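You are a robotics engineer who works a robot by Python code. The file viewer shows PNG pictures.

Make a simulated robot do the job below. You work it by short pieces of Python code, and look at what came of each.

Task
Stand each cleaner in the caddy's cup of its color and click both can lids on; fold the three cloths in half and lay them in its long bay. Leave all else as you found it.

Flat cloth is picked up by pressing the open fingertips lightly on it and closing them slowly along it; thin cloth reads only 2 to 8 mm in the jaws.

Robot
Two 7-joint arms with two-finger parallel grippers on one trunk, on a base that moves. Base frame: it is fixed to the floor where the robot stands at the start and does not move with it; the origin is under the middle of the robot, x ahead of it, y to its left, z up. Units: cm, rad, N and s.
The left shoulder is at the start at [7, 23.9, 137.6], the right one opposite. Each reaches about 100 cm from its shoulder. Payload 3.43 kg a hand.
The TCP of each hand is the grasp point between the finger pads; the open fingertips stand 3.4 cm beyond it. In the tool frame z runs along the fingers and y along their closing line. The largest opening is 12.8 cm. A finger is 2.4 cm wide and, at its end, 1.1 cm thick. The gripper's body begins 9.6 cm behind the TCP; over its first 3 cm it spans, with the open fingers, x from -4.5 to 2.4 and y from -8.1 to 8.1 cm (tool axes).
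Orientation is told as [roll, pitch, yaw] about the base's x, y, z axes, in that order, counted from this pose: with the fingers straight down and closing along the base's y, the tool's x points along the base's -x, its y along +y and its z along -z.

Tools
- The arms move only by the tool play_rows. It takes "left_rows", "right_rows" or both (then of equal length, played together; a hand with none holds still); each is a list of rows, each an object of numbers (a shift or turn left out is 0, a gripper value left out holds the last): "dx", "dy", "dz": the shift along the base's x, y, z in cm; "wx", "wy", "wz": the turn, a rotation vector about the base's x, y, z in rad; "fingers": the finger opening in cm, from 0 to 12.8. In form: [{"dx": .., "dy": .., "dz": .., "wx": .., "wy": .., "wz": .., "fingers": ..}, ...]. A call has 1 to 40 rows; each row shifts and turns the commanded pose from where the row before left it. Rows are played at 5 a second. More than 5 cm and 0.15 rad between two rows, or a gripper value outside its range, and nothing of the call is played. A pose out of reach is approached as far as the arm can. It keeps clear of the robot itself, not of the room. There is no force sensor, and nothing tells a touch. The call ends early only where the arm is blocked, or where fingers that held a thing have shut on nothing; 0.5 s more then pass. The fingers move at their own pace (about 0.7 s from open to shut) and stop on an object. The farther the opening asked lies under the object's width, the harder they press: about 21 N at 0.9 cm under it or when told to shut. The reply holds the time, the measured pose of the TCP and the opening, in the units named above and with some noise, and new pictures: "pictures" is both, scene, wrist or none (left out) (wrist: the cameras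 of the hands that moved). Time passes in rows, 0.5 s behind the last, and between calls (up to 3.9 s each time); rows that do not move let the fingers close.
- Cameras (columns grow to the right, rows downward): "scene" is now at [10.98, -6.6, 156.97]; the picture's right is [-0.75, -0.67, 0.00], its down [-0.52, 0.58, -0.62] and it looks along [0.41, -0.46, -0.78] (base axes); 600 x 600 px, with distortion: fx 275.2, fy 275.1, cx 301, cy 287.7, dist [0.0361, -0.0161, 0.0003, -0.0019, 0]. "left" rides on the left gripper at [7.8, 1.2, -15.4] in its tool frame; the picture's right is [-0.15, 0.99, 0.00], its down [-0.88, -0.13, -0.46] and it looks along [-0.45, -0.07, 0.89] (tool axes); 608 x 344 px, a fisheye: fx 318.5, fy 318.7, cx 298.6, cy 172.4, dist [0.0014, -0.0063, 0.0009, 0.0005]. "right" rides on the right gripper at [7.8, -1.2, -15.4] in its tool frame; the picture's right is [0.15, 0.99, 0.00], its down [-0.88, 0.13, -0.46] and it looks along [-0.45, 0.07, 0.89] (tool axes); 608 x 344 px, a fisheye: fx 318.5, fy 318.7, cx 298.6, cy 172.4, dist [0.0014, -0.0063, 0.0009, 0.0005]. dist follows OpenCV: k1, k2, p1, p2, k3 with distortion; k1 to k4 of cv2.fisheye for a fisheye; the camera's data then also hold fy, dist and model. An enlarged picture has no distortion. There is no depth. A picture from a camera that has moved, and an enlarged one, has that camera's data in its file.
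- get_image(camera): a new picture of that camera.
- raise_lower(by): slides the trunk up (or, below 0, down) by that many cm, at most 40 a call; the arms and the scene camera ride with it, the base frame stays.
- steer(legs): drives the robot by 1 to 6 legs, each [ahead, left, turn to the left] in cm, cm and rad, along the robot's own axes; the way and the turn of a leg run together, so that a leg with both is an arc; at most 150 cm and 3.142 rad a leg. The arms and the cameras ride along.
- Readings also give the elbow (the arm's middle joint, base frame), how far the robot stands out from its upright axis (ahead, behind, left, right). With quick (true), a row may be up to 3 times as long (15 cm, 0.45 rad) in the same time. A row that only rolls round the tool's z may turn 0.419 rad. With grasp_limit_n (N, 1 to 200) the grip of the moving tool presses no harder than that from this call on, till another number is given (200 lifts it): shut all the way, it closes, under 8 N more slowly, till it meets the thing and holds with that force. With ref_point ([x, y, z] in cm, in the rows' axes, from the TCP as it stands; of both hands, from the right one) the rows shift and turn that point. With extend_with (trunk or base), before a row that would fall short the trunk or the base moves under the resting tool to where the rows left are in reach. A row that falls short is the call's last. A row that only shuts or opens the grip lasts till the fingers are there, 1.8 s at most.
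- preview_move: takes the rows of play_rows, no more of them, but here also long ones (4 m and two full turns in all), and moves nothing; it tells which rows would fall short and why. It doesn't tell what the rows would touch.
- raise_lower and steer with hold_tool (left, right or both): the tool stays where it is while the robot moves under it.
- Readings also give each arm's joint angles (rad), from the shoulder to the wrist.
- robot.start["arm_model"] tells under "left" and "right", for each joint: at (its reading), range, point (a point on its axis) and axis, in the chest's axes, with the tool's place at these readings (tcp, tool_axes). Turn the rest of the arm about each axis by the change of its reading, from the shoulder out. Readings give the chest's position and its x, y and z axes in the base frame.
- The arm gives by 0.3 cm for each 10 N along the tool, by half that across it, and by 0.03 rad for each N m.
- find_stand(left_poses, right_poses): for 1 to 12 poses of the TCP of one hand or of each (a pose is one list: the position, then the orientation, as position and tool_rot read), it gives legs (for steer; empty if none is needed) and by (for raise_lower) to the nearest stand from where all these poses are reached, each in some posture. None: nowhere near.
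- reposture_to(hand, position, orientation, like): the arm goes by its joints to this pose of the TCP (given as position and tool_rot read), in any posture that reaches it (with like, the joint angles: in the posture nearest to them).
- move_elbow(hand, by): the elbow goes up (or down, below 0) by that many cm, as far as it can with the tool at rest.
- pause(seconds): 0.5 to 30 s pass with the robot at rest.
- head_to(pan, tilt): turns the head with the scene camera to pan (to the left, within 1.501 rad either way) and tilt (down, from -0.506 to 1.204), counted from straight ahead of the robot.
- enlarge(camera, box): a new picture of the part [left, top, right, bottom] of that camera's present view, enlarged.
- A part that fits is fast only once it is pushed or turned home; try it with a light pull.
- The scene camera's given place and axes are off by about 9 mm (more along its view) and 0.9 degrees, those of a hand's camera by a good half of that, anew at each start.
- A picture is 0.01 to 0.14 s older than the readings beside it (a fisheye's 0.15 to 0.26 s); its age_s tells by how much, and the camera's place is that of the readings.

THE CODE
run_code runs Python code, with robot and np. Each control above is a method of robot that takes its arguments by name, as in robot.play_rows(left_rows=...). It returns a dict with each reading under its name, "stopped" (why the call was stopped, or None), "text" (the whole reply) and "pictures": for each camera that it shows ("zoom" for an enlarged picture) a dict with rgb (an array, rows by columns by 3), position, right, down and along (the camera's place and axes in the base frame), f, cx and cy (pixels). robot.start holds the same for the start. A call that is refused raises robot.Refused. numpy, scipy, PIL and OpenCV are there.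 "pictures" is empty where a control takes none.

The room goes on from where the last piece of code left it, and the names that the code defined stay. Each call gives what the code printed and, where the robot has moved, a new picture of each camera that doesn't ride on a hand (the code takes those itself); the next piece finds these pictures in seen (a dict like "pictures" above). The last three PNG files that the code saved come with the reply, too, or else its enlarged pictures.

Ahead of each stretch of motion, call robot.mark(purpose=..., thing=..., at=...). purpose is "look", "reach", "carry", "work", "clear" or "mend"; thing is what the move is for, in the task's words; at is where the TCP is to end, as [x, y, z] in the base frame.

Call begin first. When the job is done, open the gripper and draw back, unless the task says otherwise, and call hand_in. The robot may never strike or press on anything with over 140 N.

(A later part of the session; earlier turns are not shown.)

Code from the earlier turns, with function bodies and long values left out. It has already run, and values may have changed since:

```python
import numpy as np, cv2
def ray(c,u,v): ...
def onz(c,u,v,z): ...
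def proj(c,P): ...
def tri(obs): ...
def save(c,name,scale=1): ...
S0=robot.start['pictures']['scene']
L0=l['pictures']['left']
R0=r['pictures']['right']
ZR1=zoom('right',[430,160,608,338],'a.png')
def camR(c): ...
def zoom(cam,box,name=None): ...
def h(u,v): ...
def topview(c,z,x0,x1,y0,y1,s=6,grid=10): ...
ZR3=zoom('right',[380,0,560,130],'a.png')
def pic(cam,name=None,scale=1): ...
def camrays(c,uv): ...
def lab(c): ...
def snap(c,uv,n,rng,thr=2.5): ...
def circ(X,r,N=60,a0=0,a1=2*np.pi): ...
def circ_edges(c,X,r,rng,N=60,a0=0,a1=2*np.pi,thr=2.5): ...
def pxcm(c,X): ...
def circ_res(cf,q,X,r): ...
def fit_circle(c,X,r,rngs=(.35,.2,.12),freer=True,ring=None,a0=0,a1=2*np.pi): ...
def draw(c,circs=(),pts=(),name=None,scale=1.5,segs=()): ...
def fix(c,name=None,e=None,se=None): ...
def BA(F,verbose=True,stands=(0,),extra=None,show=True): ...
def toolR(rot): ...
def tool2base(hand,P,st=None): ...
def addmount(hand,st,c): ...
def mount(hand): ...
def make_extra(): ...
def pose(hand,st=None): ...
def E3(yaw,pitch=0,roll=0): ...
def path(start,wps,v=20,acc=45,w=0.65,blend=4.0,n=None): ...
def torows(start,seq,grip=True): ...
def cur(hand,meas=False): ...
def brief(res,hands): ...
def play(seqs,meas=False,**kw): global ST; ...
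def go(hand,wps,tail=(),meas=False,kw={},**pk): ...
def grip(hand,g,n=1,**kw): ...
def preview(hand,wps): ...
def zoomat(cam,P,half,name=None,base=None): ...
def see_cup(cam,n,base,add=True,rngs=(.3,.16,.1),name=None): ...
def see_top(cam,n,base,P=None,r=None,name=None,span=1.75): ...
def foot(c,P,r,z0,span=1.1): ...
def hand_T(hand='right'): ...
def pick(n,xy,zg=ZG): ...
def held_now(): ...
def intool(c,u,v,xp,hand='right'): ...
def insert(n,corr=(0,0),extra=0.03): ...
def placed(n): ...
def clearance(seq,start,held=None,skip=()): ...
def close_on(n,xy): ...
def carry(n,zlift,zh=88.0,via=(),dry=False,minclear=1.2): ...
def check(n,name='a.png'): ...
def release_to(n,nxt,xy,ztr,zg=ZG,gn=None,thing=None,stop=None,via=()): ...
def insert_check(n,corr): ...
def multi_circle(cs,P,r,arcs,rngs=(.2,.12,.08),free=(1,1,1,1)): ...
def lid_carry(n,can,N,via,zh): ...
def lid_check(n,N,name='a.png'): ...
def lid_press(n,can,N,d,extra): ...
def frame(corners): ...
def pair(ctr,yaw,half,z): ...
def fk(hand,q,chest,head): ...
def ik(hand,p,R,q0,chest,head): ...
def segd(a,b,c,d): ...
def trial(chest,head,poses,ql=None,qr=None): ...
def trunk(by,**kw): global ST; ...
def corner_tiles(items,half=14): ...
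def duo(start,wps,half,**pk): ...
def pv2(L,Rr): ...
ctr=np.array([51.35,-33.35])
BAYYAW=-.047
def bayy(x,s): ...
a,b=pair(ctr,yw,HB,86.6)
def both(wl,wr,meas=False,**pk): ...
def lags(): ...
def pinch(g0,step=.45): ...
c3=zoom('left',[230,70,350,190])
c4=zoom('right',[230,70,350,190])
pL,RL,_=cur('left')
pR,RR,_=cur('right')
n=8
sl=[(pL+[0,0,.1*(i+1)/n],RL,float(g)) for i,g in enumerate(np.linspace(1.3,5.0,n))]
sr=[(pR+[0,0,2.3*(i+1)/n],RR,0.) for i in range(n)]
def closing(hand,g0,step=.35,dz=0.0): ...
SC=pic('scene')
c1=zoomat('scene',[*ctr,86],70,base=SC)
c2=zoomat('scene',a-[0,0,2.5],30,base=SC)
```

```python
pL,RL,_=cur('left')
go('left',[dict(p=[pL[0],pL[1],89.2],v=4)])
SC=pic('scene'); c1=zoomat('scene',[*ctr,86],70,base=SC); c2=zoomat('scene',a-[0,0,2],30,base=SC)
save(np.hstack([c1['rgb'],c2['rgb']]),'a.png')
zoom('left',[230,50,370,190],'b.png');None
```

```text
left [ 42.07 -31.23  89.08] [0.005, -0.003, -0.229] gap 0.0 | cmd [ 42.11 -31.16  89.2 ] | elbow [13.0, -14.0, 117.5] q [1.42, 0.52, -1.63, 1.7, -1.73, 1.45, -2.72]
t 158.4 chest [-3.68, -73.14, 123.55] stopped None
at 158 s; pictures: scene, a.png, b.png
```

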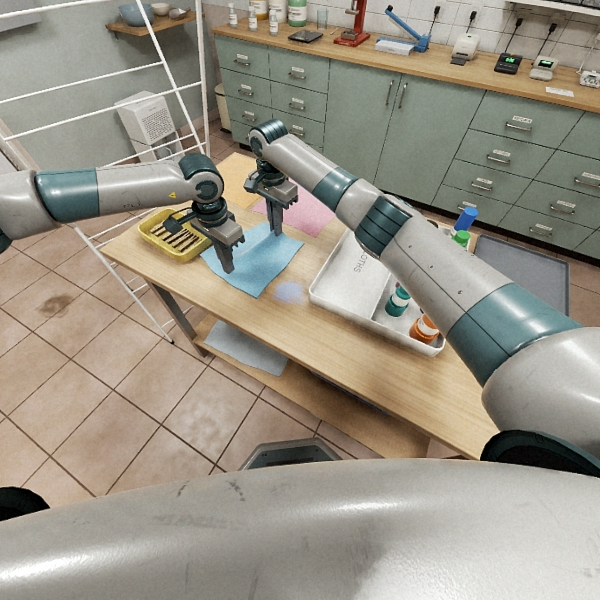

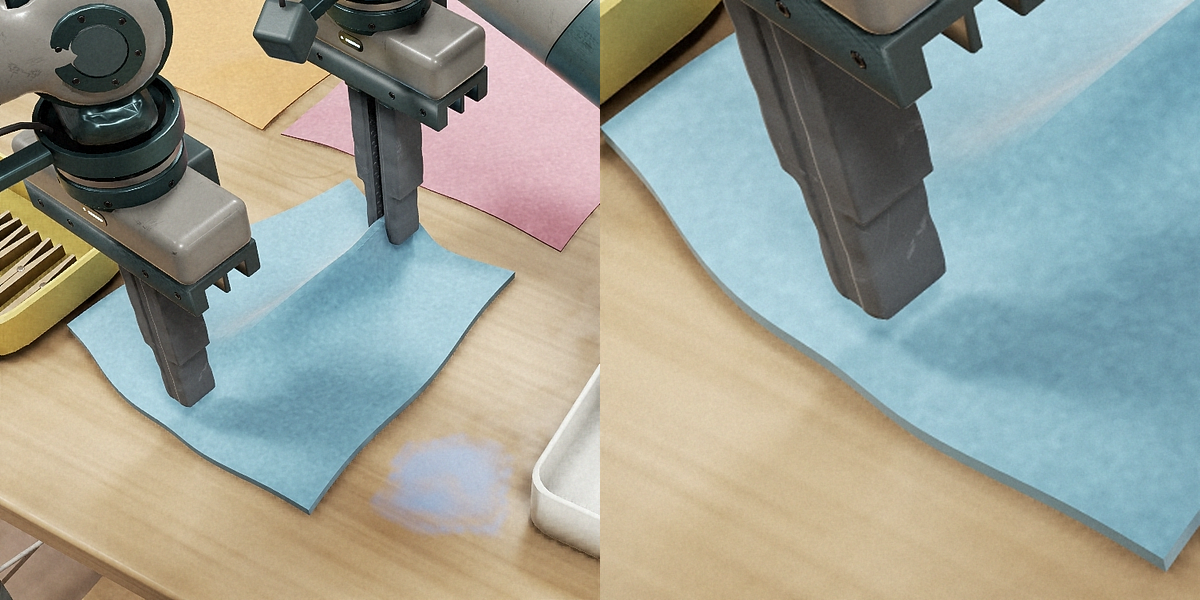

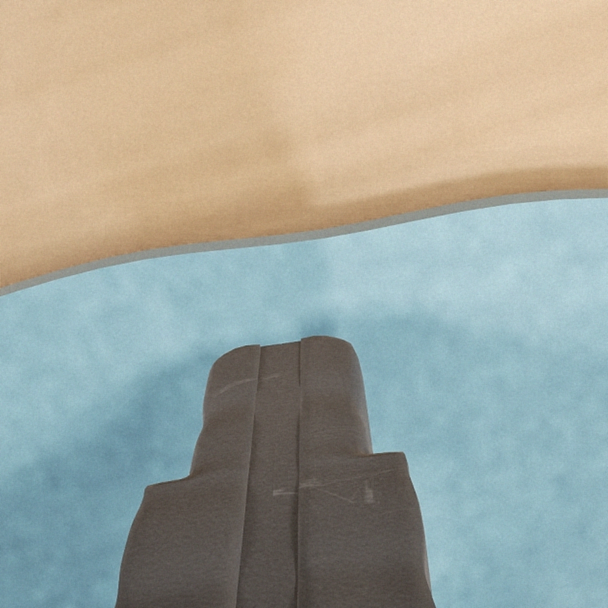

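```python
BL=pic('left'); BR=pic('right')
save(np.hstack([topview(BL,83.35,30,72,-55,-12,s=14,grid=5),topview(c1,83.35,30,72,-55,-12,s=14,grid=5)]),'a.png')
save(np.vstack([BL['rgb'],BR['rgb']]),'b.png',1.6)
```

```text
at 158 s; pictures: a.png, b.png
```

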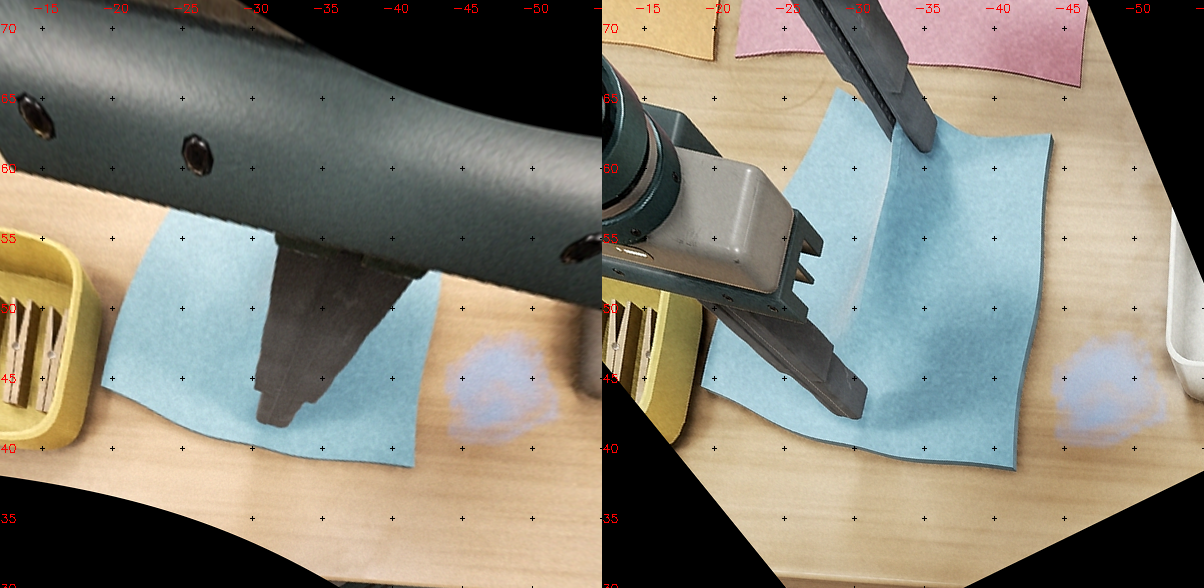

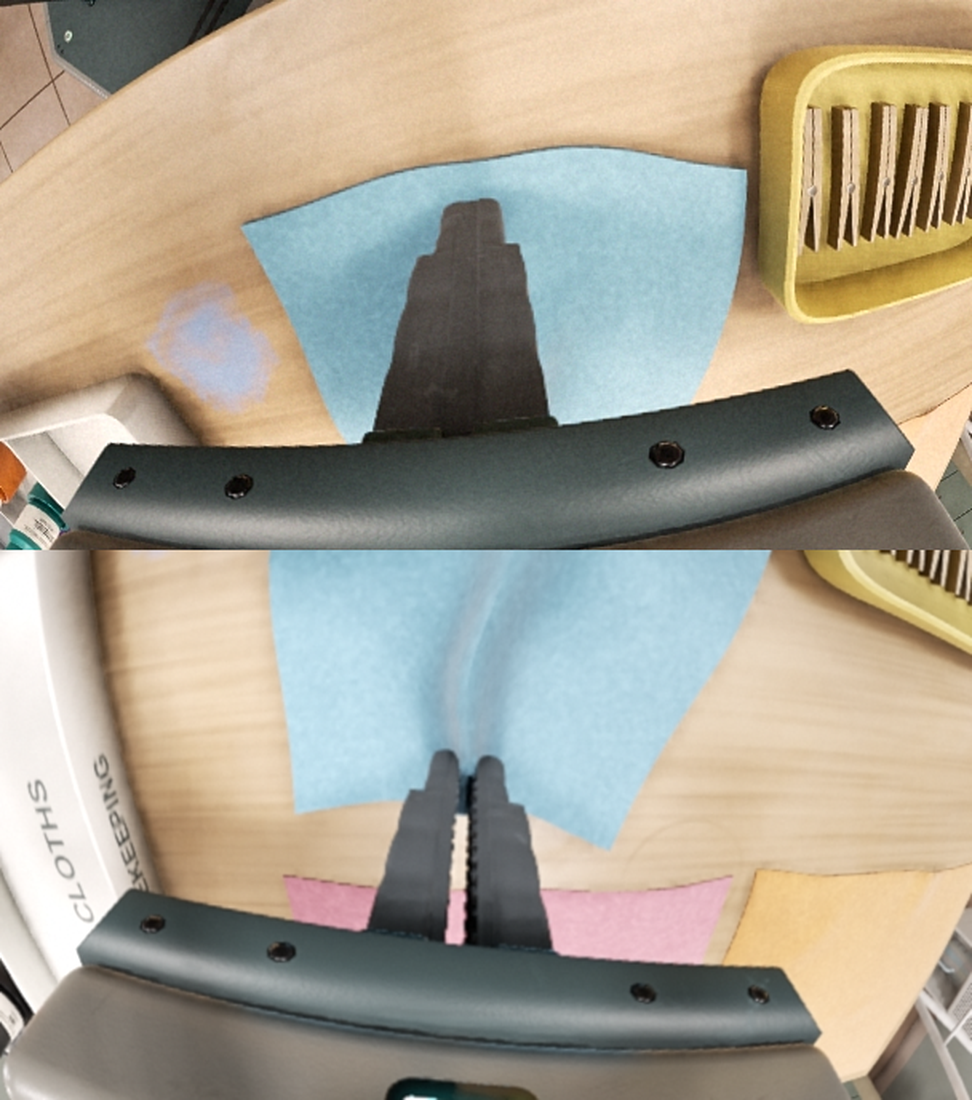

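```python
pR,RR,_=cur('right')
a=np.array([43.5,-30.85,86.68])
sl=path(cur('left'),[dict(p=a+[0,0,2.2],g=8.2,v=2.2,b=.3),dict(p=a,v=3)])
sr=[(pR,RR,0.)]*(len(sl)-1)+path(cur('right'),[dict(p=pR+[.3,-.07,2.4],v=3.5)])
sl+=[sl[-1]]*(len(sr)-len(sl))
print(pv2(sl,sr))
robot.mark(purpose='mend',thing='blue cloth',at=[*map(float,a)])
play({'left':sl,'right':sr}); lags()
SC=pic('scene'); c1=zoomat('scene',[*ctr,88],75,base=SC); c2=zoomat('scene',a-[0,0,2.5],32,base=SC)
save(np.hstack([c1['rgb'],c2['rgb']]),'a.png')
save(np.vstack([pic('left')['rgb'],pic('right')['rgb']]),'b.png',1.5)
```

```text
every row is in reach
left [ 43.55 -30.86  86.81] [-0.002, -0.002, -0.229] gap 8.15 | cmd [ 43.5  -30.85  86.68] | elbow [14.0, -14.9, 116.2] q [1.39, 0.48, -1.64, 1.61, -1.74, 1.42, -2.76]
right [ 60.86 -35.58  91.31] [0.0, 0.002, -0.232] gap 0.53 | cmd [ 60.89 -35.61  91.3 ] | elbow [47.9, -67.1, 111.1] q [1.23, 0.0, -1.01, 0.88, 0.94, -1.75, 1.5]
t 161.0 chest [-3.75, -73.18, 123.55] stopped None
lag {'left': [0.05, -0.01, 0.13], 'right': [-0.03, 0.03, 0.01]}
at 161 s; pictures: scene, a.png, b.png
```

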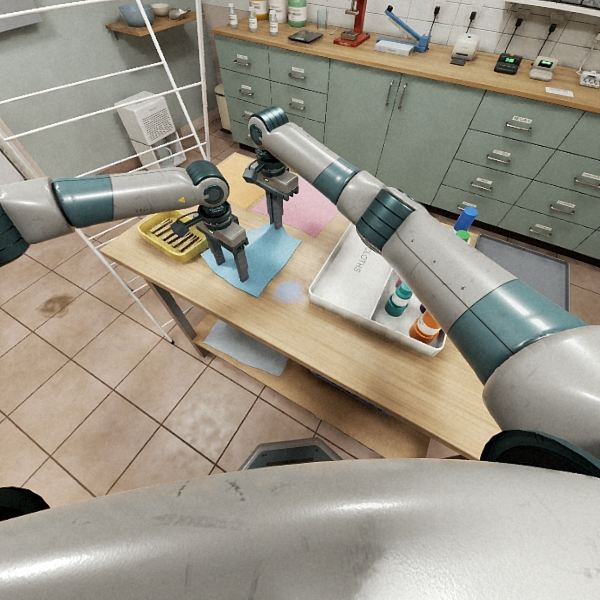

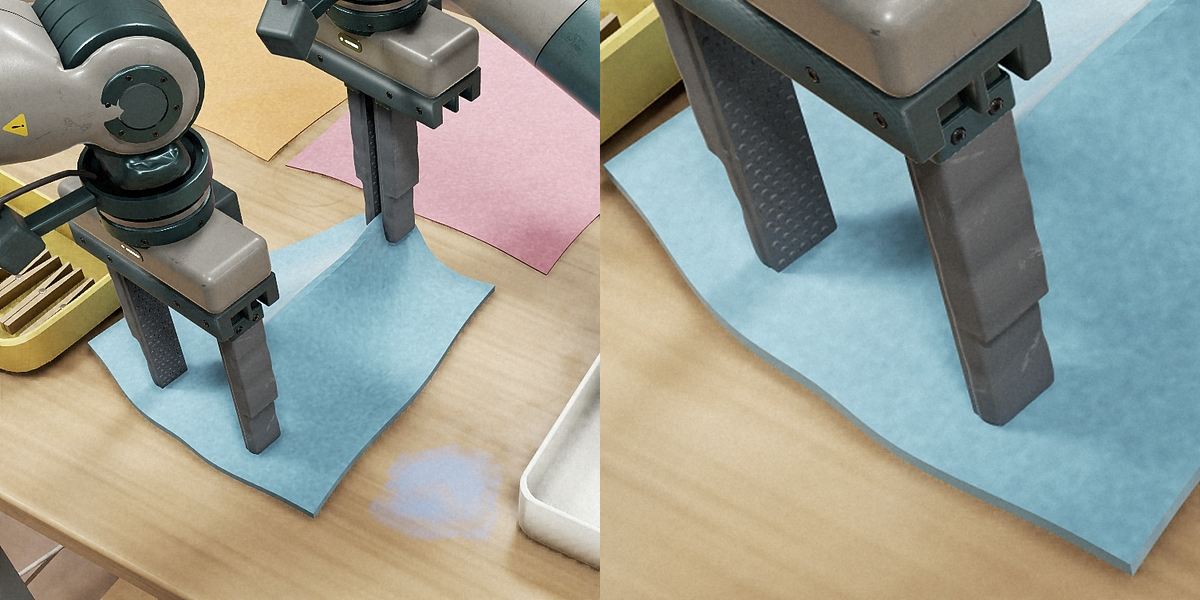

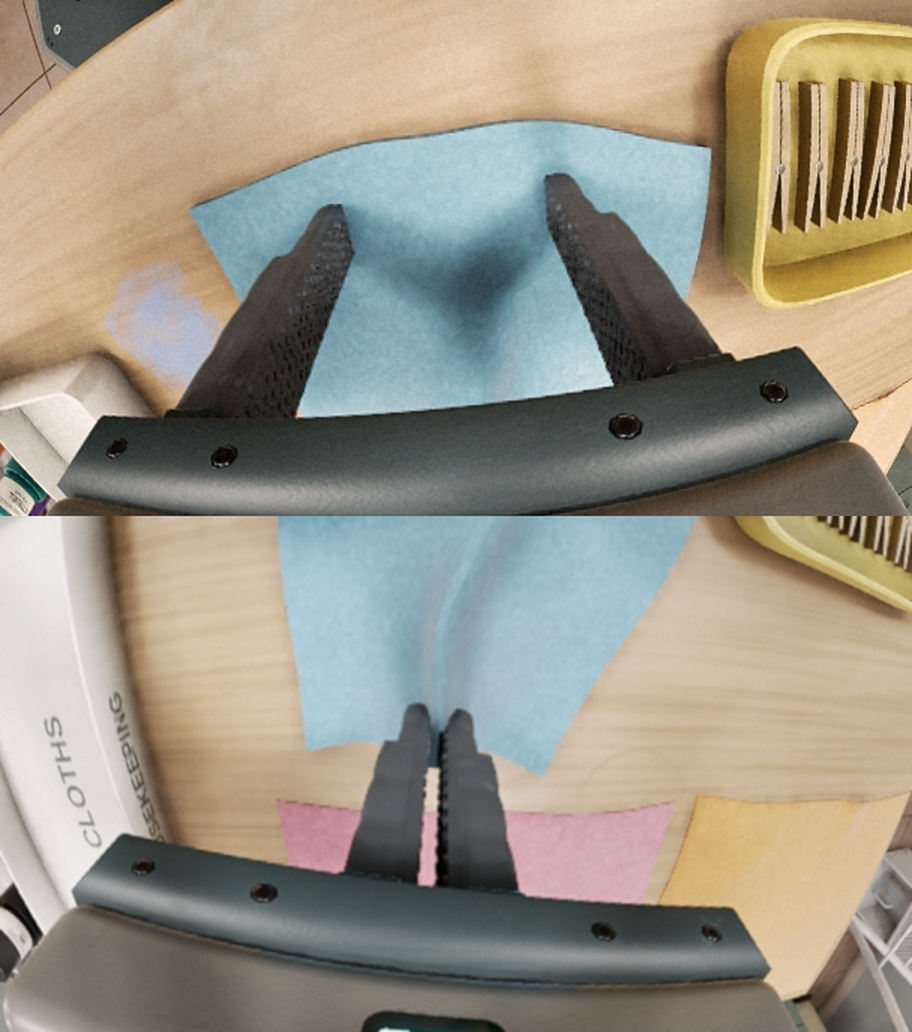

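```python
p,R,_=cur('left'); gs=np.arange(7.8,4.3,-.42)
play({'left':[(p+[0,0,.004*(i+1)],R,float(g)) for i,g in enumerate(gs)]}); lags()
SC=pic('scene'); c1=zoomat('scene',[*ctr,88],75,base=SC); c2=zoomat('scene',a-[0,0,2.5],32,base=SC)
save(np.hstack([c1['rgb'],c2['rgb']]),'a.png')
zoom('left',[200,40,400,240],'b.png');None
```

```text
left [ 43.52 -30.84  86.82] [0.0, -0.01, -0.23] gap 4.42 | cmd [ 43.5  -30.85  86.72] | elbow [13.8, -14.7, 116.1] q [1.39, 0.49, -1.64, 1.62, -1.75, 1.42, -2.76]
t 163.1 chest [-3.72, -73.17, 123.55] stopped None
lag {'left': [0.02, 0.01, 0.1], 'right': [-0.0, 0.01, 0.03]}
at 163 s; pictures: scene, a.png, b.png
```

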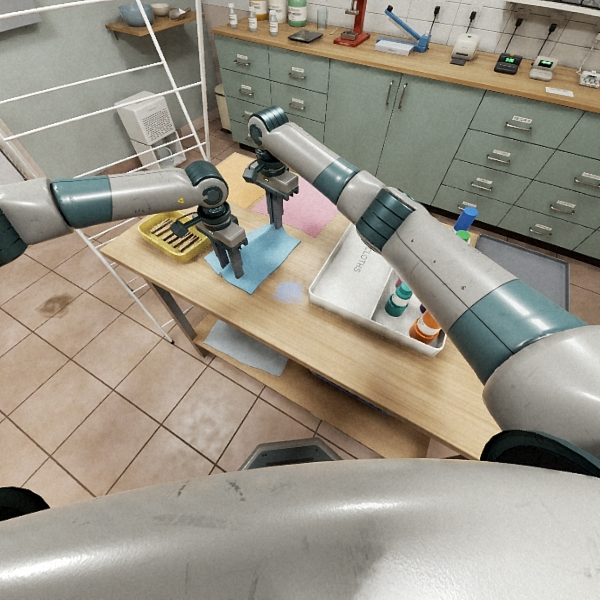

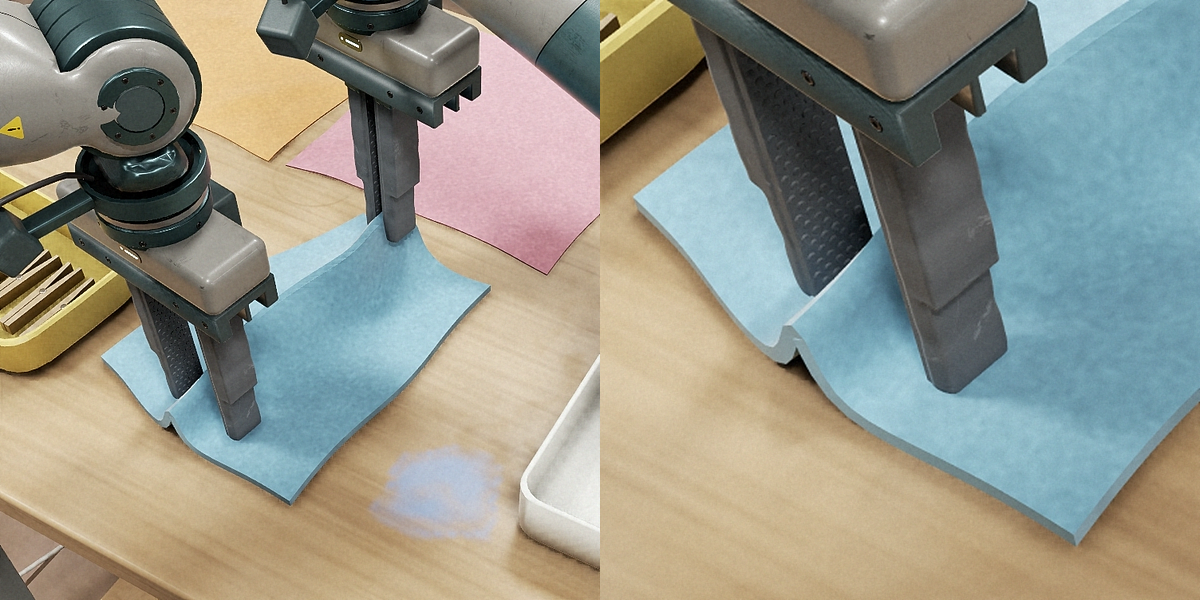

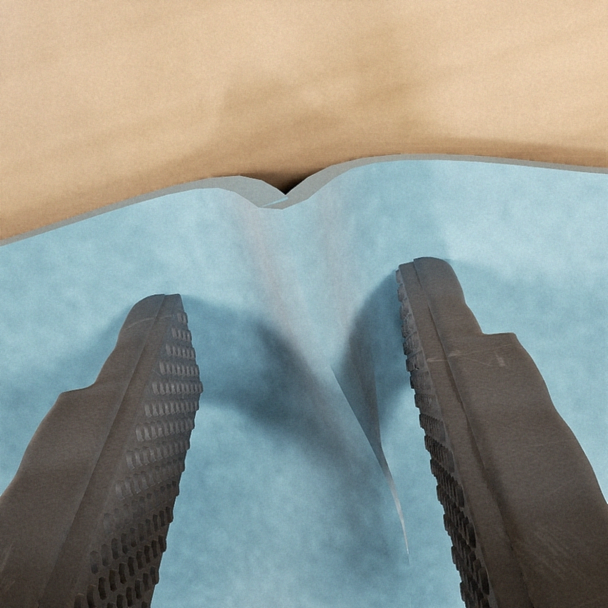

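```python
p,R,_=cur('left'); gs=[3.9,3.4,2.9,2.4,1.9,1.3,.6,0,0]; dz=[.01,.02,.03,.06,.12,.2,.28,.33,.33]
play({'left':[(p+[0,0,z],R,float(g)) for z,g in zip(dz,gs)]}); lags()
SC=pic('scene'); c1=zoomat('scene',[*ctr,88],75,base=SC); c2=zoomat('scene',a-[0,0,2.5],32,base=SC)
save(np.hstack([c1['rgb'],c2['rgb']]),'a.png')
zoom('left',[200,40,400,240],'b.png');None
```

```text
left [ 43.5  -30.91  87.03] [0.003, -0.005, -0.234] gap 0.76 | cmd [ 43.5  -30.85  87.05] | elbow [13.9, -14.8, 116.3] q [1.39, 0.49, -1.64, 1.62, -1.75, 1.42, -2.76]
t 165.5 chest [-3.7, -73.16, 123.55] stopped None
lag {'left': [0.0, -0.06, -0.02], 'right': [0.02, 0.02, 0.01]}
at 166 s; pictures: scene, a.png, b.png
```

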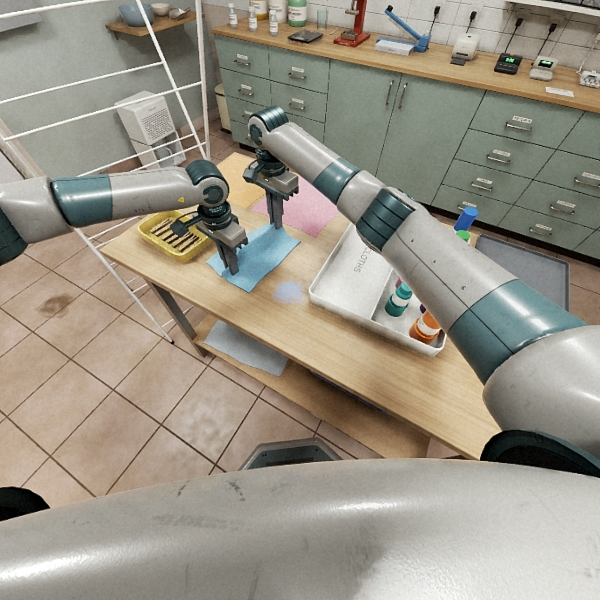

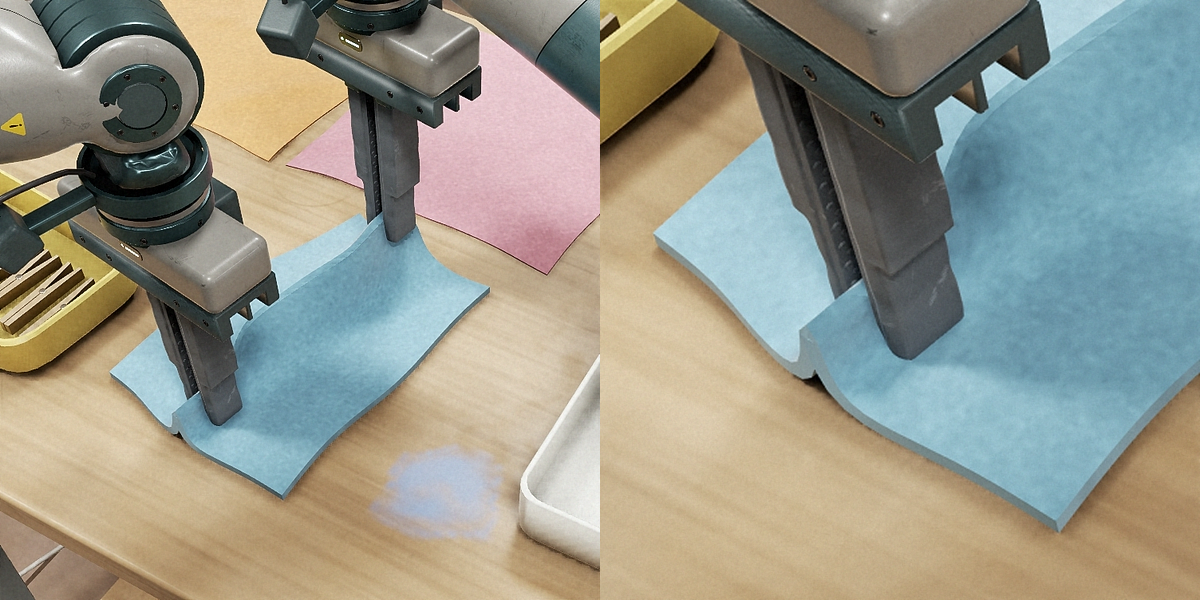

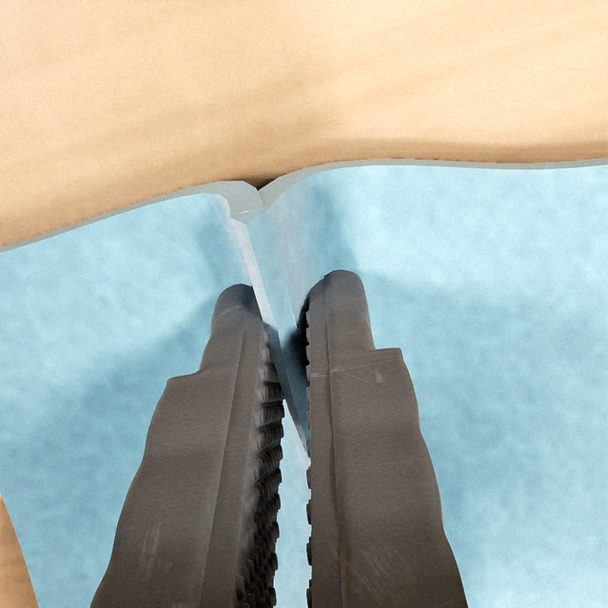

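```python
HB=9.15
pl0=cur('left')[0]; pr0=cur('right')[0]; mid=(pl0+pr0)/2
XC=63.0
tl,tr=pair(np.array([XC-1,bayy(XC,-6.5)]),BAYYAW,HB,101.5)
ul,ur=pair(mid,-.267,HB,100)
robot.mark(purpose='carry',thing='blue cloth',at=[XC+HB,float(bayy(XC+HB,12.5)),88.0])
n=18
sl=path(cur('left'),[dict(p=ul,v=8,b=3),dict(p=tl,R=E3(BAYYAW),v=12)],n=n); sr=path(cur('right'),[dict(p=ur,v=5.3,b=2),dict(p=tr,R=E3(BAYYAW),v=12)],n=n)
# keep the two in step: share one path, blend out the start's height difference
L,Rr=duo((mid,E3(-.267),0.),[dict(p=[mid[0],mid[1],100.5],v=8,b=3.5),dict(p=[XC-1,bayy(XC,-6.5),101.5],R=E3(BAYYAW),v=12)],HB,acc=25)
L0_,R0_=pair(mid,-.267,HB,mid[2]); n=len(L); sl=[];sr=[]
for i in range(n):
    k=max(0,1-(i+1)/6.); k2=1-(i+1)/n
    sl.append((L[i][0]+(pl0-L0_)*k,E3(.035*k2)*L[i][1],0.)); sr.append((Rr[i][0]+(pr0-R0_)*k,E3(.035*k2)*Rr[i][1],0.))
print(n,pv2(sl,sr))
play({'left':sl,'right':sr})
SC=pic('scene'); c1=zoomat('scene',[XC-1,bayy(XC,-6.5),93],65,base=SC,name='a.png')
save(np.vstack([pic('left')['rgb'],pic('right')['rgb']]),'b.png',1.5)
```

```text
17 every row is in reach
left [ 52.88 -47.64 101.37] [-0.002, -0.003, -0.047] gap 0.57 | cmd [ 52.86 -47.68 101.5 ] | elbow [25.9, -26.6, 124.4] q [1.59, 0.1, -1.55, 1.41, -1.56, 1.59, -2.41]
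right [ 71.17 -48.56 101.58] [-0.002, 0.005, -0.047] gap 0.53 | cmd [ 71.14 -48.54 101.5 ] | elbow [54.2, -76.8, 116.3] q [1.35, 0.27, -0.96, 1.01, 1.07, -1.9, 1.18]
t 170.3 chest [-3.57, -73.28, 123.62] stopped None
at 171 s; pictures: scene, a.png, b.png
```

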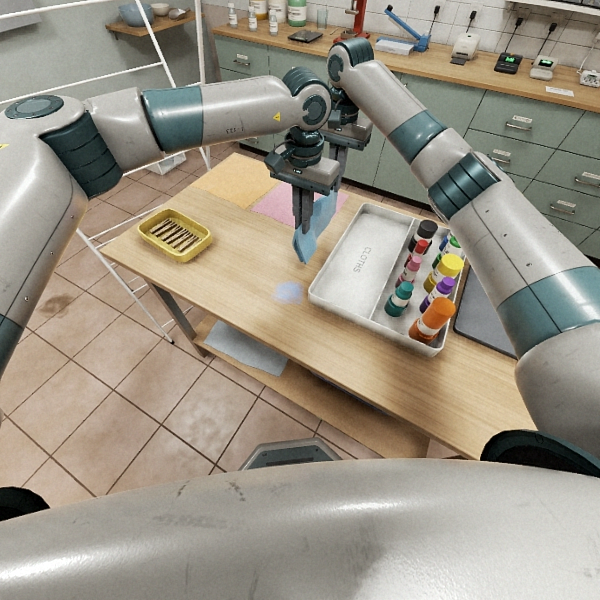

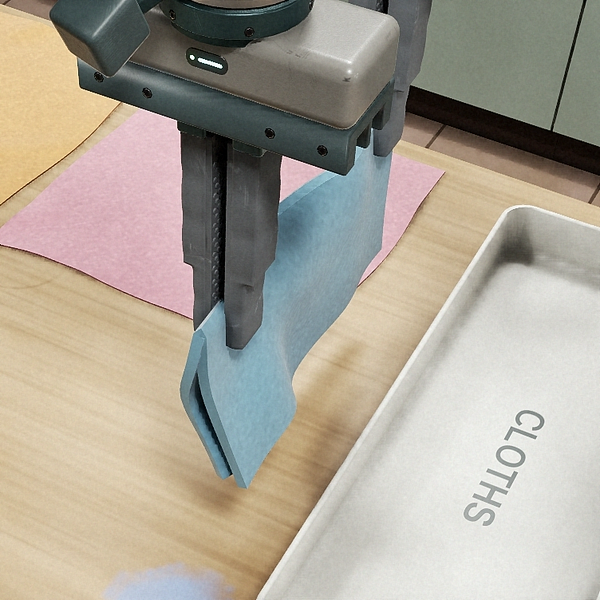

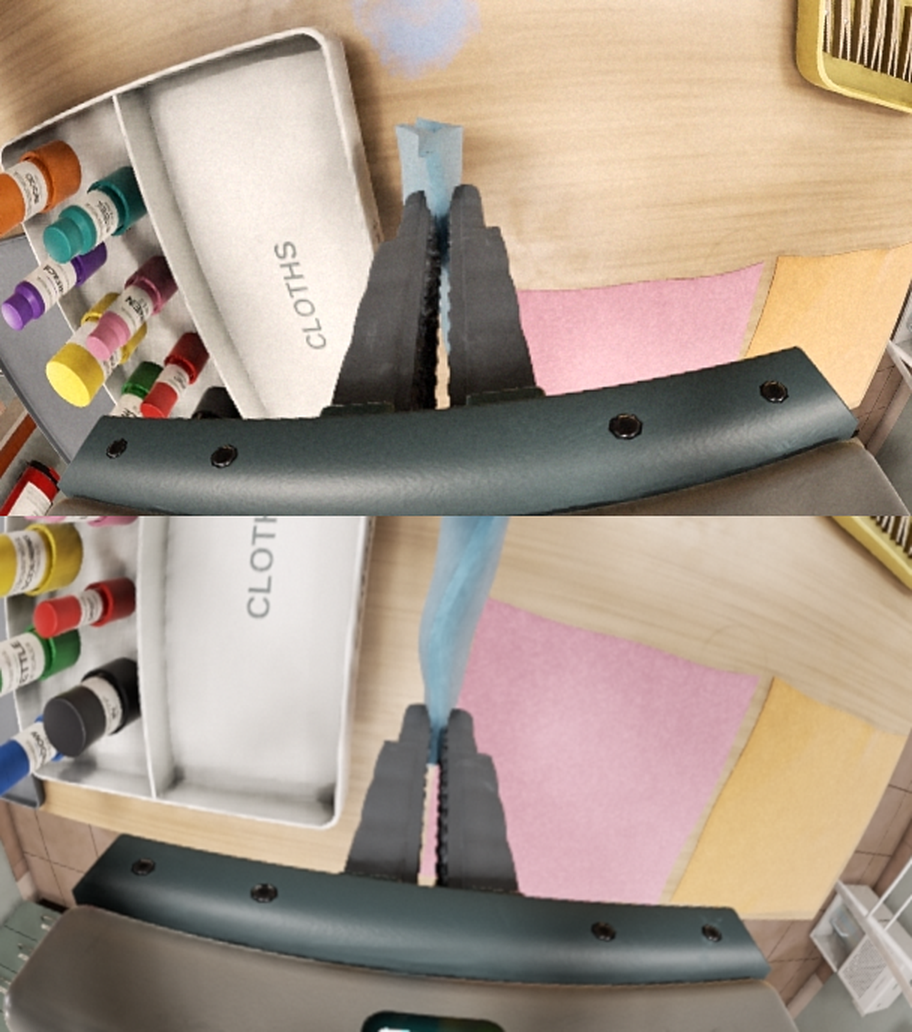

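```python
def ony(c,u,v,y):
    cf=fix(c); d=ray(cf,u,v); return cf['position']+d*(y-cf['position'][1])/d[1]
print('corner',ony(c1,245,487,-48.3),ony(c1,228,478,-47),'tip',ony(c1,238,349,-48.4),'crest',ony(c1,198,330,-47.6))
segs=[np.linspace([43.7,bayy(43.7,s),87.2],[83.5,bayy(83.5,s),87.2],30) for s in (0,15.8)]
BL=pic('left');BR=pic('right')
save(np.vstack([draw(BL,segs=segs),draw(BR,segs=segs)]),'b.png')
def laywps(xc,zf,s_end=11.8):
    W=lambda s,zt,**k:dict(p=[xc,bayy(xc,s),zt+3.4],**k)
    return [W(-1,94.0,v=9,b=2.5,R=E3(BAYYAW)),W(6.5,90.5,v=7,b=3),W(s_end-.8,zf+1.3,v=5.5,b=1),W(s_end,zf,v=3.5)]
def mid_state():
    pl,_,g=cur('left'); pr,R,_=cur('right'); d=pr-pl
    return ((pl+pr)/2,E3(np.arctan2(d[1],d[0])),g)
L,Rr=duo(mid_state(),laywps(62,85.1),HB+.1,acc=25); print(len(L),pv2(L,Rr))
print(clearance(L,cur('left')),clearance(Rr,cur('right')))
```

```text
corner [ 54.6  -48.3   83.88] [ 54.92 -47.    83.72] tip [ 52.36 -48.4   97.24] crest [ 49.2  -47.6  100.81]
19 every row is in reach
[(3.71, 'pink'), (4.57, 'teal'), (5.13, 'cup_teal'), (6.73, 'orange')] [(5.15, 'red'), (5.21, 'cup_black'), (5.23, 'black'), (6.14, 'cup_red')]
at 176 s; pictures: scene, b.png
```

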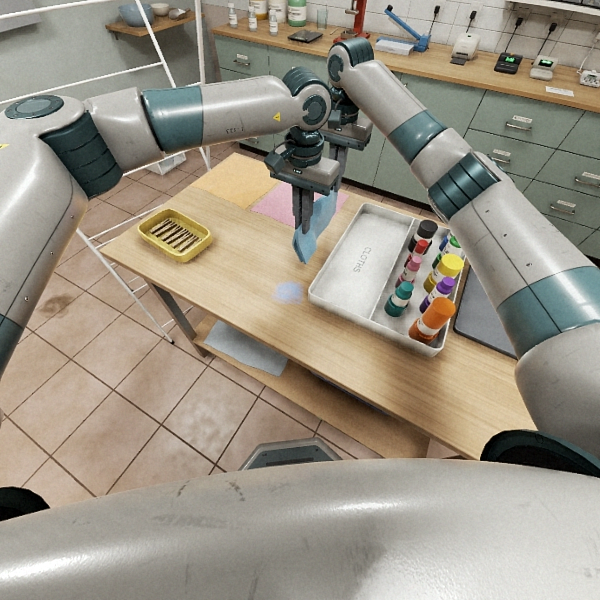

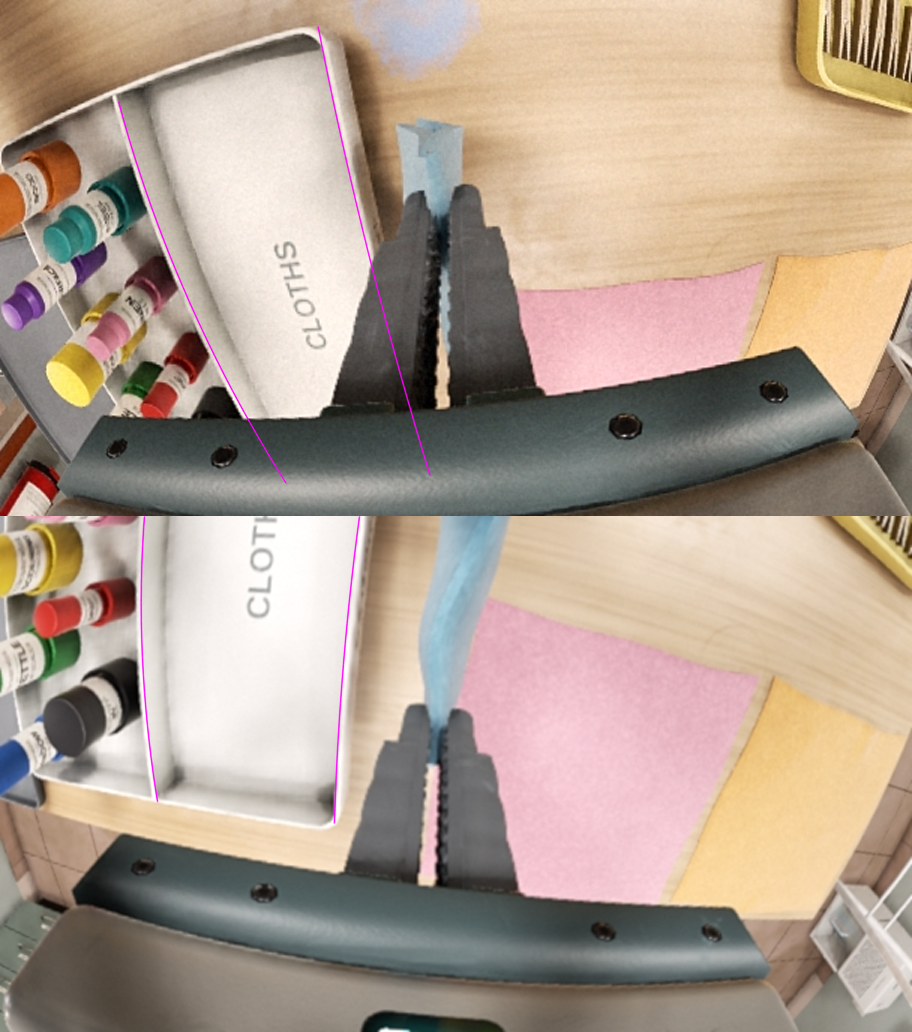

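```python
play({'left':L,'right':Rr}); lags()
SC=pic('scene'); c1=zoomat('scene',[62,-62,86],70,base=SC,name='a.png')
save(np.vstack([pic('left')['rgb'],pic('right')['rgb']]),'b.png',1.6)
```

```text
left [ 52.73 -66.    88.61] [0.002, -0.007, -0.045] gap 0.64 | cmd [ 52.76 -65.93  88.5 ] | elbow [30.9, -40.1, 116.7] q [1.41, -0.24, -1.68, 1.27, -1.71, 1.45, -2.2]
right [ 71.21 -66.83  88.67] [0.003, 0.005, -0.045] gap 0.56 | cmd [ 71.24 -66.79  88.5 ] | elbow [54.0, -96.0, 108.4] q [1.07, 0.69, -1.0, 1.43, 1.16, -1.73, 1.18]
t 184.7 chest [-3.64, -73.47, 123.47] stopped None
lag {'left': [-0.03, -0.07, 0.11], 'right': [-0.03, -0.04, 0.17]}
at 185 s; pictures: scene, a.png, b.png
```

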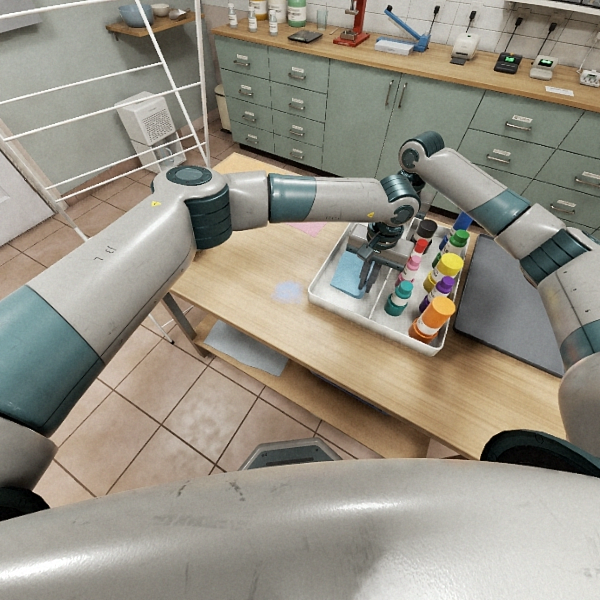

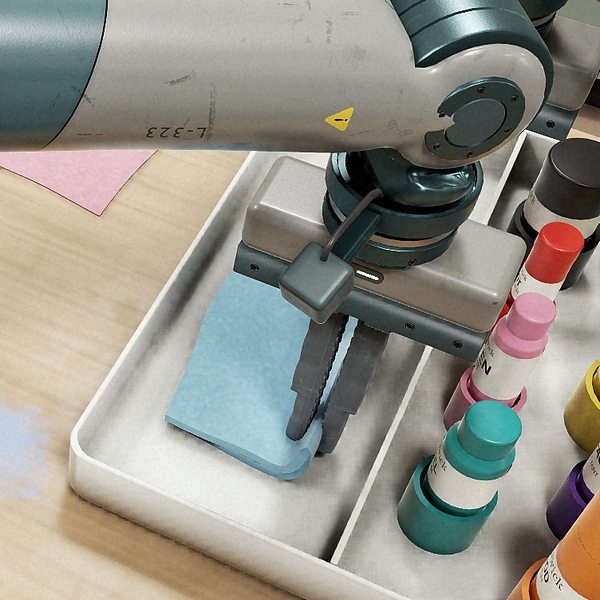

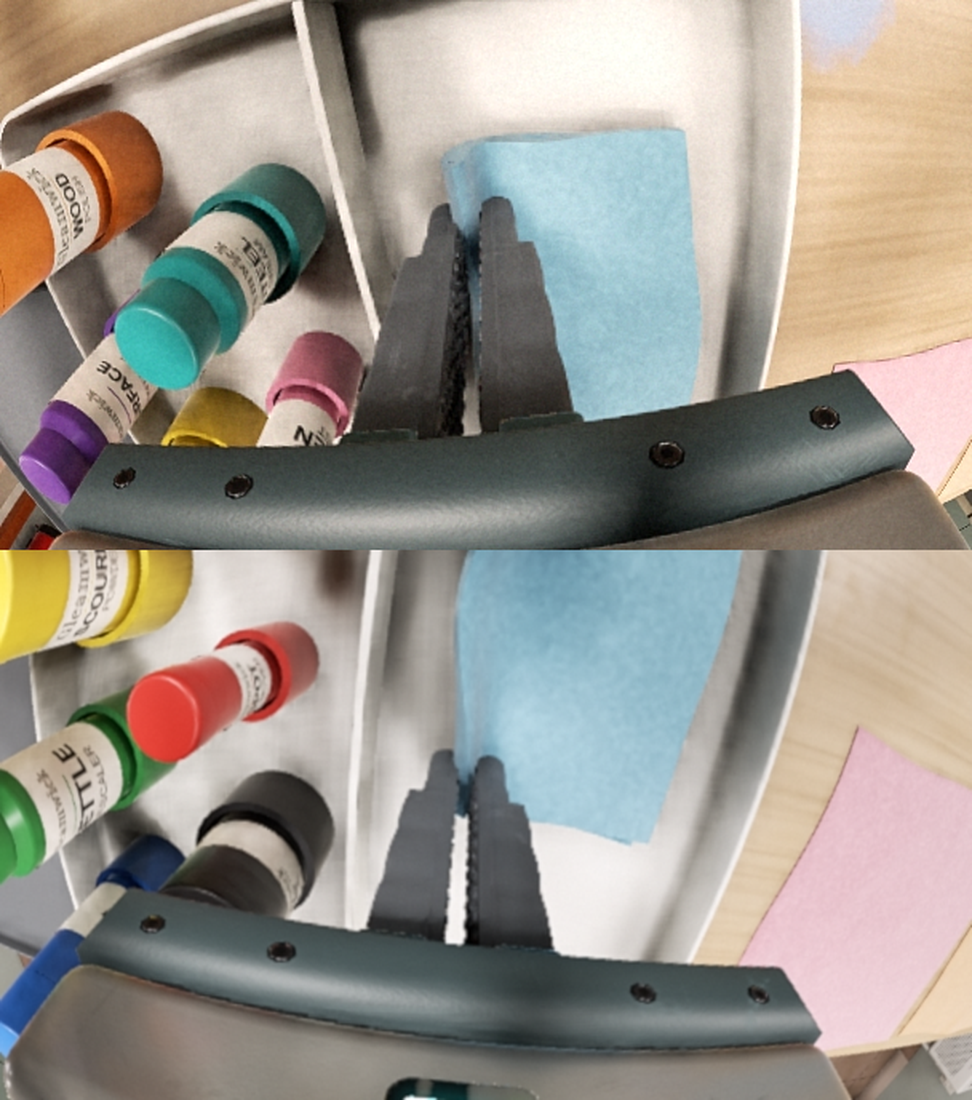

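```python
RK=zoom('scene',[0,0,260,360],'a.png')
def onplane(c,u,v,P0,n):
    cf=fix(c); d=ray(cf,u,v); return cf['position']+d*((np.array(P0)-cf['position'])@n)/(d@n)
print('foot',onz(fix(SC),170,340,1),onz(fix(R0),*h(960,234),1),onz(fix(R0),*h(1085,284),1),onz(fix(ZR3),232,480,1),onz(fix(ZR3),428,525,1))
U_=np.array([.9973,-.0732,0])
for uv in [(170,340),(135,300),(80,235),(60,205),(25,170),(5,140)]: print(uv,onplane(SC,*uv,[37,22,0],U_))
for uv in [(170,485),(130,415),(0,412),(78,416),(75,600)]: print('S0',uv,onplane(S0,*uv,[37,22,0],U_))
for uv in [(97,11),(483,161),(600,213)]: print('ZR1',uv,onplane(ZR1,*uv,[37,22,0],U_))
```

```text
foot [37.34 22.84  1.  ] [36.12 20.84  1.  ] [39.77 67.77  1.  ] [36.69 20.71  1.  ] [39.86 67.91  1.  ]
(170, 340) [36.98 21.79  2.66]
(135, 300) [37.06 22.78 41.59]
(80, 235) [36.98 21.7  79.84]
(60, 205) [36.66 17.36 93.01]
(25, 170) [ 36.95  21.3  102.01]
(5, 140) [ 36.71  18.09 110.3 ]
S0 (170, 485) [36.1   9.8  74.78]
S0 (130, 415) [ 35.51   1.73 114.01]
S0 (0, 412) [ 35.89   6.93 129.22]
S0 (78, 416) [ 35.72   4.54 121.34]
S0 (75, 600) [38.39 40.97 56.92]
ZR1 (97, 11) [37.18 24.42 -3.46]
ZR1 (483, 161) [38.99 49.15 65.87]
ZR1 (600, 213) [38.86 47.37 79.  ]
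at 185 s; pictures: a.png
```

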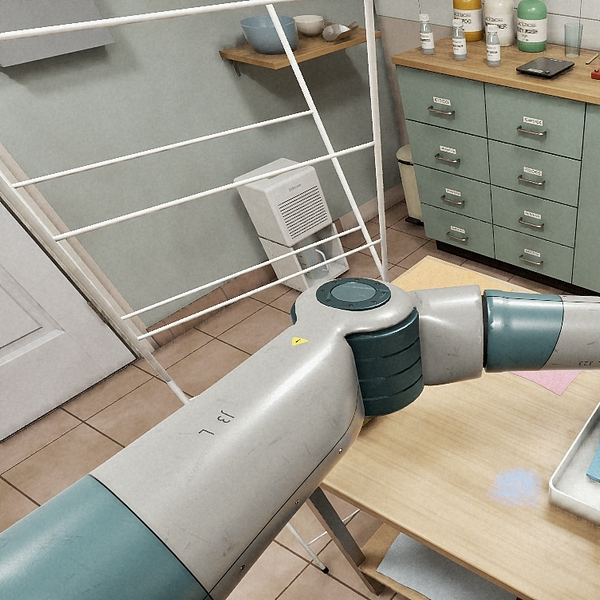

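```python
V_=np.array([.0732,.9973,0])
def vz(c,pts):
    cf=fix(c); o=cf['position']; out=[]
    for u,v in pts:
        d=ray(cf,u,v); out.append(np.degrees(np.arctan2(d[2],d@V_)))
    return np.array([o@V_,o[2]]),np.round(out,1)
print('foot v',np.array([36.5,21,0])@V_,np.array([39.8,67.8,0])@V_,'table edge v',np.array([33.8,7.8,0])@V_)
A_=vz(RK,[(100,24),(250,3),(55,238),(375,145),(138,338),(380,241),(15,185),(315,112),(122,320),(360,228)]); print(A_)
B_=vz(L0,[h(850,120),h(955,120),h(985,150),h(1028,150),h(1115,200),h(1180,150)]); print(B_)
C_=vz(S0,[(0,450),(20,550),(10,425),(60,590),(80,420),(135,545),(130,418),(172,505),(2,520),(15,590)]); print(C_)
save(zoom('scene',[0,0,300,300]),'b.png')
import matplotlib; matplotlib.use('Agg'); import matplotlib.pyplot as plt
plt.figure(figsize=(8,9))
for (o,an),col in ((A_,'r'),(B_,'g'),(C_,'b')):
    for t in an: plt.plot([o[0],o[0]+200*np.cos(np.radians(t))],[o[1],o[1]+200*np.sin(np.radians(t))],col,lw=.6)
plt.plot([23.6,70.5],[0,0],'ko'); plt.xlim(-20,100); plt.ylim(-5,160); plt.gca().set_aspect('equal'); plt.grid(); plt.savefig('a.png',dpi=100)
```

```text
foot v 23.615099999999998 70.5303 table edge v 10.2531
(array([-67.16, 143.24]), array([ -9.5,  -9.9, -20.5, -24.1, -29.3, -33.3, -16.8, -19.1, -27.5,
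       -30.9]))
(array([  0.2 , 125.35]), array([-68.5, -59.2, -56.4, -52.6, -44.3, -39.2]))
(array([ -4.96, 157.66]), array([-61.8, -61.1, -63.6, -63.3, -71.6, -71.5, -77.8, -77.2, -60.3,
       -59.6]))
Traceback (most recent call last):
  File "code73", line 13, in <module>
    import matplotlib; matplotlib.use('Agg'); import matplotlib.pyplot as plt
    ^^^^^^^^^^^^^^^^^
ModuleNotFoundError: No module named 'matplotlib'
at 185 s; pictures: b.png
```

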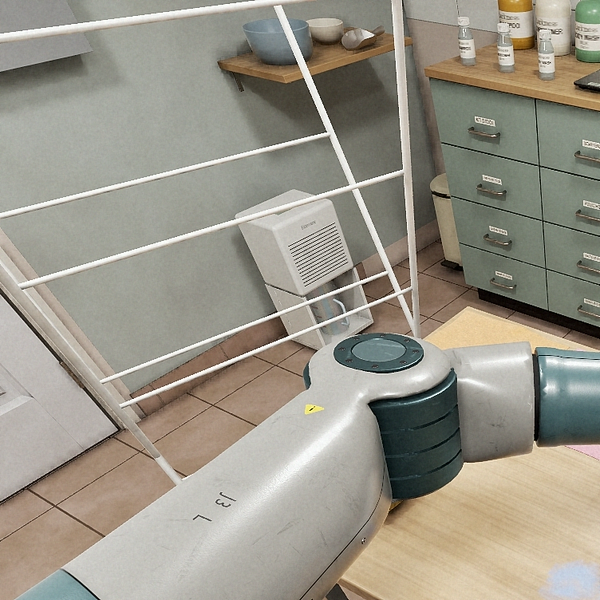

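```python
P0=[36.5,21,0]
for uv in [(55,238),(138,338),(15,185),(122,320),(170,382),(190,402),(326,570),(290,525)]: print(uv,onplane(RK,*uv,P0,U_))
for uv in [(0,412),(78,416),(130,417)]: print('S0',uv,onplane(S0,*uv,P0,U_))
def bar(obs):
    N=[];D=[]
    for c,p1,p2 in obs:
        cf=fix(c); n=np.cross(ray(cf,*p1),ray(cf,*p2)); n/=np.linalg.norm(n); N.append(n); D.append(n@cf['position'])
    N=np.array(N);D=np.array(D)
    return [np.r_[x,np.linalg.lstsq(N[:,1:],D-N[:,0]*x,rcond=None)[0]] for x in (40,80)]
Lb={k:(L0,h(*a_),h(*b_)) for k,(a_,b_) in dict(a=((853,5),(850,220)),b=((955,5),(945,270)),c=((988,5),(965,310)),d=((1033,5),(1000,340)),e=((1120,5),(1062,405)),f=((1183,5),(1105,430))).items()}
Rb={'top':(RK,(0,37),(250,3)),'n2':(RK,(55,238),(375,145)),'n3':(RK,(138,338),(380,241)),'f2':(RK,(15,185),(315,112)),'f3':(RK,(122,320),(360,228))}
for r_ in Rb:
    print(r_,{k:np.round(bar([Rb[r_],Lb[k]]),0).tolist() for k in Lb})
```

```text
(55, 238) [ 36.19  16.71 110.88]
(138, 338) [36.17 16.44 94.91]
(15, 185) [ 36.1   15.49 117.58]
(122, 320) [36.2  16.95 98.09]
(170, 382) [36.32 18.53 84.51]
(190, 402) [36.19 16.78 80.35]
(326, 570) [36.35 18.99  3.51]
(290, 525) [36.27 17.81 33.56]
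S0 (0, 412) [ 35.45   6.71 129.71]
S0 (78, 416) [ 35.28   4.37 121.97]
S0 (130, 417) [ 35.09   1.81 114.3 ]
top {'a': [[40.0, -6.0, 133.0], [80.0, -8.0, 131.0]], 'b': [[40.0, -7.0, 133.0], [80.0, -8.0, 131.0]], 'c': [[40.0, -8.0, 133.0], [80.0, -9.0, 131.0]], 'd': [[40.0, -9.0, 133.0], [80.0, -10.0, 131.0]], 'e': [[40.0, -11.0, 133.0], [80.0, -11.0, 132.0]], 'f': [[40.0, -13.0, 134.0], [80.0, -14.0, 132.0]]}
n2 {'a': [[40.0, 1.0, 116.0], [80.0, 0.0, 111.0]], 'b': [[40.0, 3.0, 115.0], [80.0, 5.0, 109.0]], 'c': [[40.0, 4.0, 115.0], [80.0, 6.0, 109.0]], 'd': [[40.0, 6.0, 114.0], [80.0, 8.0, 108.0]], 'e': [[40.0, 10.0, 113.0], [80.0, 14.0, 106.0]], 'f': [[40.0, 14.0, 111.0], [80.0, 20.0, 104.0]]}
n3 {'a': [[40.0, 8.0, 98.0], [80.0, 8.0, 91.0]], 'b': [[40.0, 15.0, 95.0], [80.0, 19.0, 85.0]], 'c': [[40.0, 19.0, 93.0], [80.0, 22.0, 84.0]], 'd': [[40.0, 24.0, 90.0], [80.0, 29.0, 80.0]], 'e': [[40.0, 40.0, 82.0], [80.0, 51.0, 69.0]], 'f': [[40.0, 64.0, 70.0], [80.0, 80.0, 55.0]]}
f2 {'a': [[40.0, -1.0, 122.0], [80.0, -3.0, 118.0]], 'b': [[40.0, -1.0, 122.0], [80.0, 0.0, 117.0]], 'c': [[40.0, -0.0, 121.0], [80.0, 0.0, 117.0]], 'd': [[40.0, 0.0, 121.0], [80.0, 1.0, 117.0]], 'e': [[40.0, 2.0, 121.0], [80.0, 4.0, 116.0]], 'f': [[40.0, 3.0, 121.0], [80.0, 6.0, 116.0]]}
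f3 {'a': [[40.0, 6.0, 102.0], [80.0, 6.0, 96.0]], 'b': [[40.0, 12.0, 100.0], [80.0, 16.0, 91.0]], 'c': [[40.0, 15.0, 98.0], [80.0, 18.0, 90.0]], 'd': [[40.0, 19.0, 96.0], [80.0, 24.0, 88.0]], 'e': [[40.0, 32.0, 90.0], [80.0, 41.0, 79.0]], 'f': [[40.0, 49.0, 82.0], [80.0, 62.0, 70.0]]}
at 185 s; pictures: none, as the robot has not moved
```

```python
print('feet',onz(fix(RK),190,402,1),onz(fix(RK),326,570,1))
def nrm(o):
    c,p1,p2=o; cf=fix(c); n=np.cross(ray(cf,*p1),ray(cf,*p2)); return n/np.linalg.norm(n)
for k,o in {**Rb,**Lb}.items():
    n=nrm(o); d=np.cross(n,[0,0,1]); print(k,round(np.degrees(np.arctan(d[1]/d[0])),1),end='; ')
Z7=None
save(S0['rgb'][380:600,0:220],'a.png',4)
save(zoom('scene',[0,100,200,380]),'b.png',1.4)
```

```text
feet [ 72.75 123.57   1.  ] [36.88 20.55  1.  ]
top -18.1; n2 -20.7; n3 -20.1; f2 -20.4; f3 -19.4; a -4.0; b -2.4; c -3.5; d -3.4; e -3.1; f -4.1;
at 185 s; pictures: a.png, b.png
```

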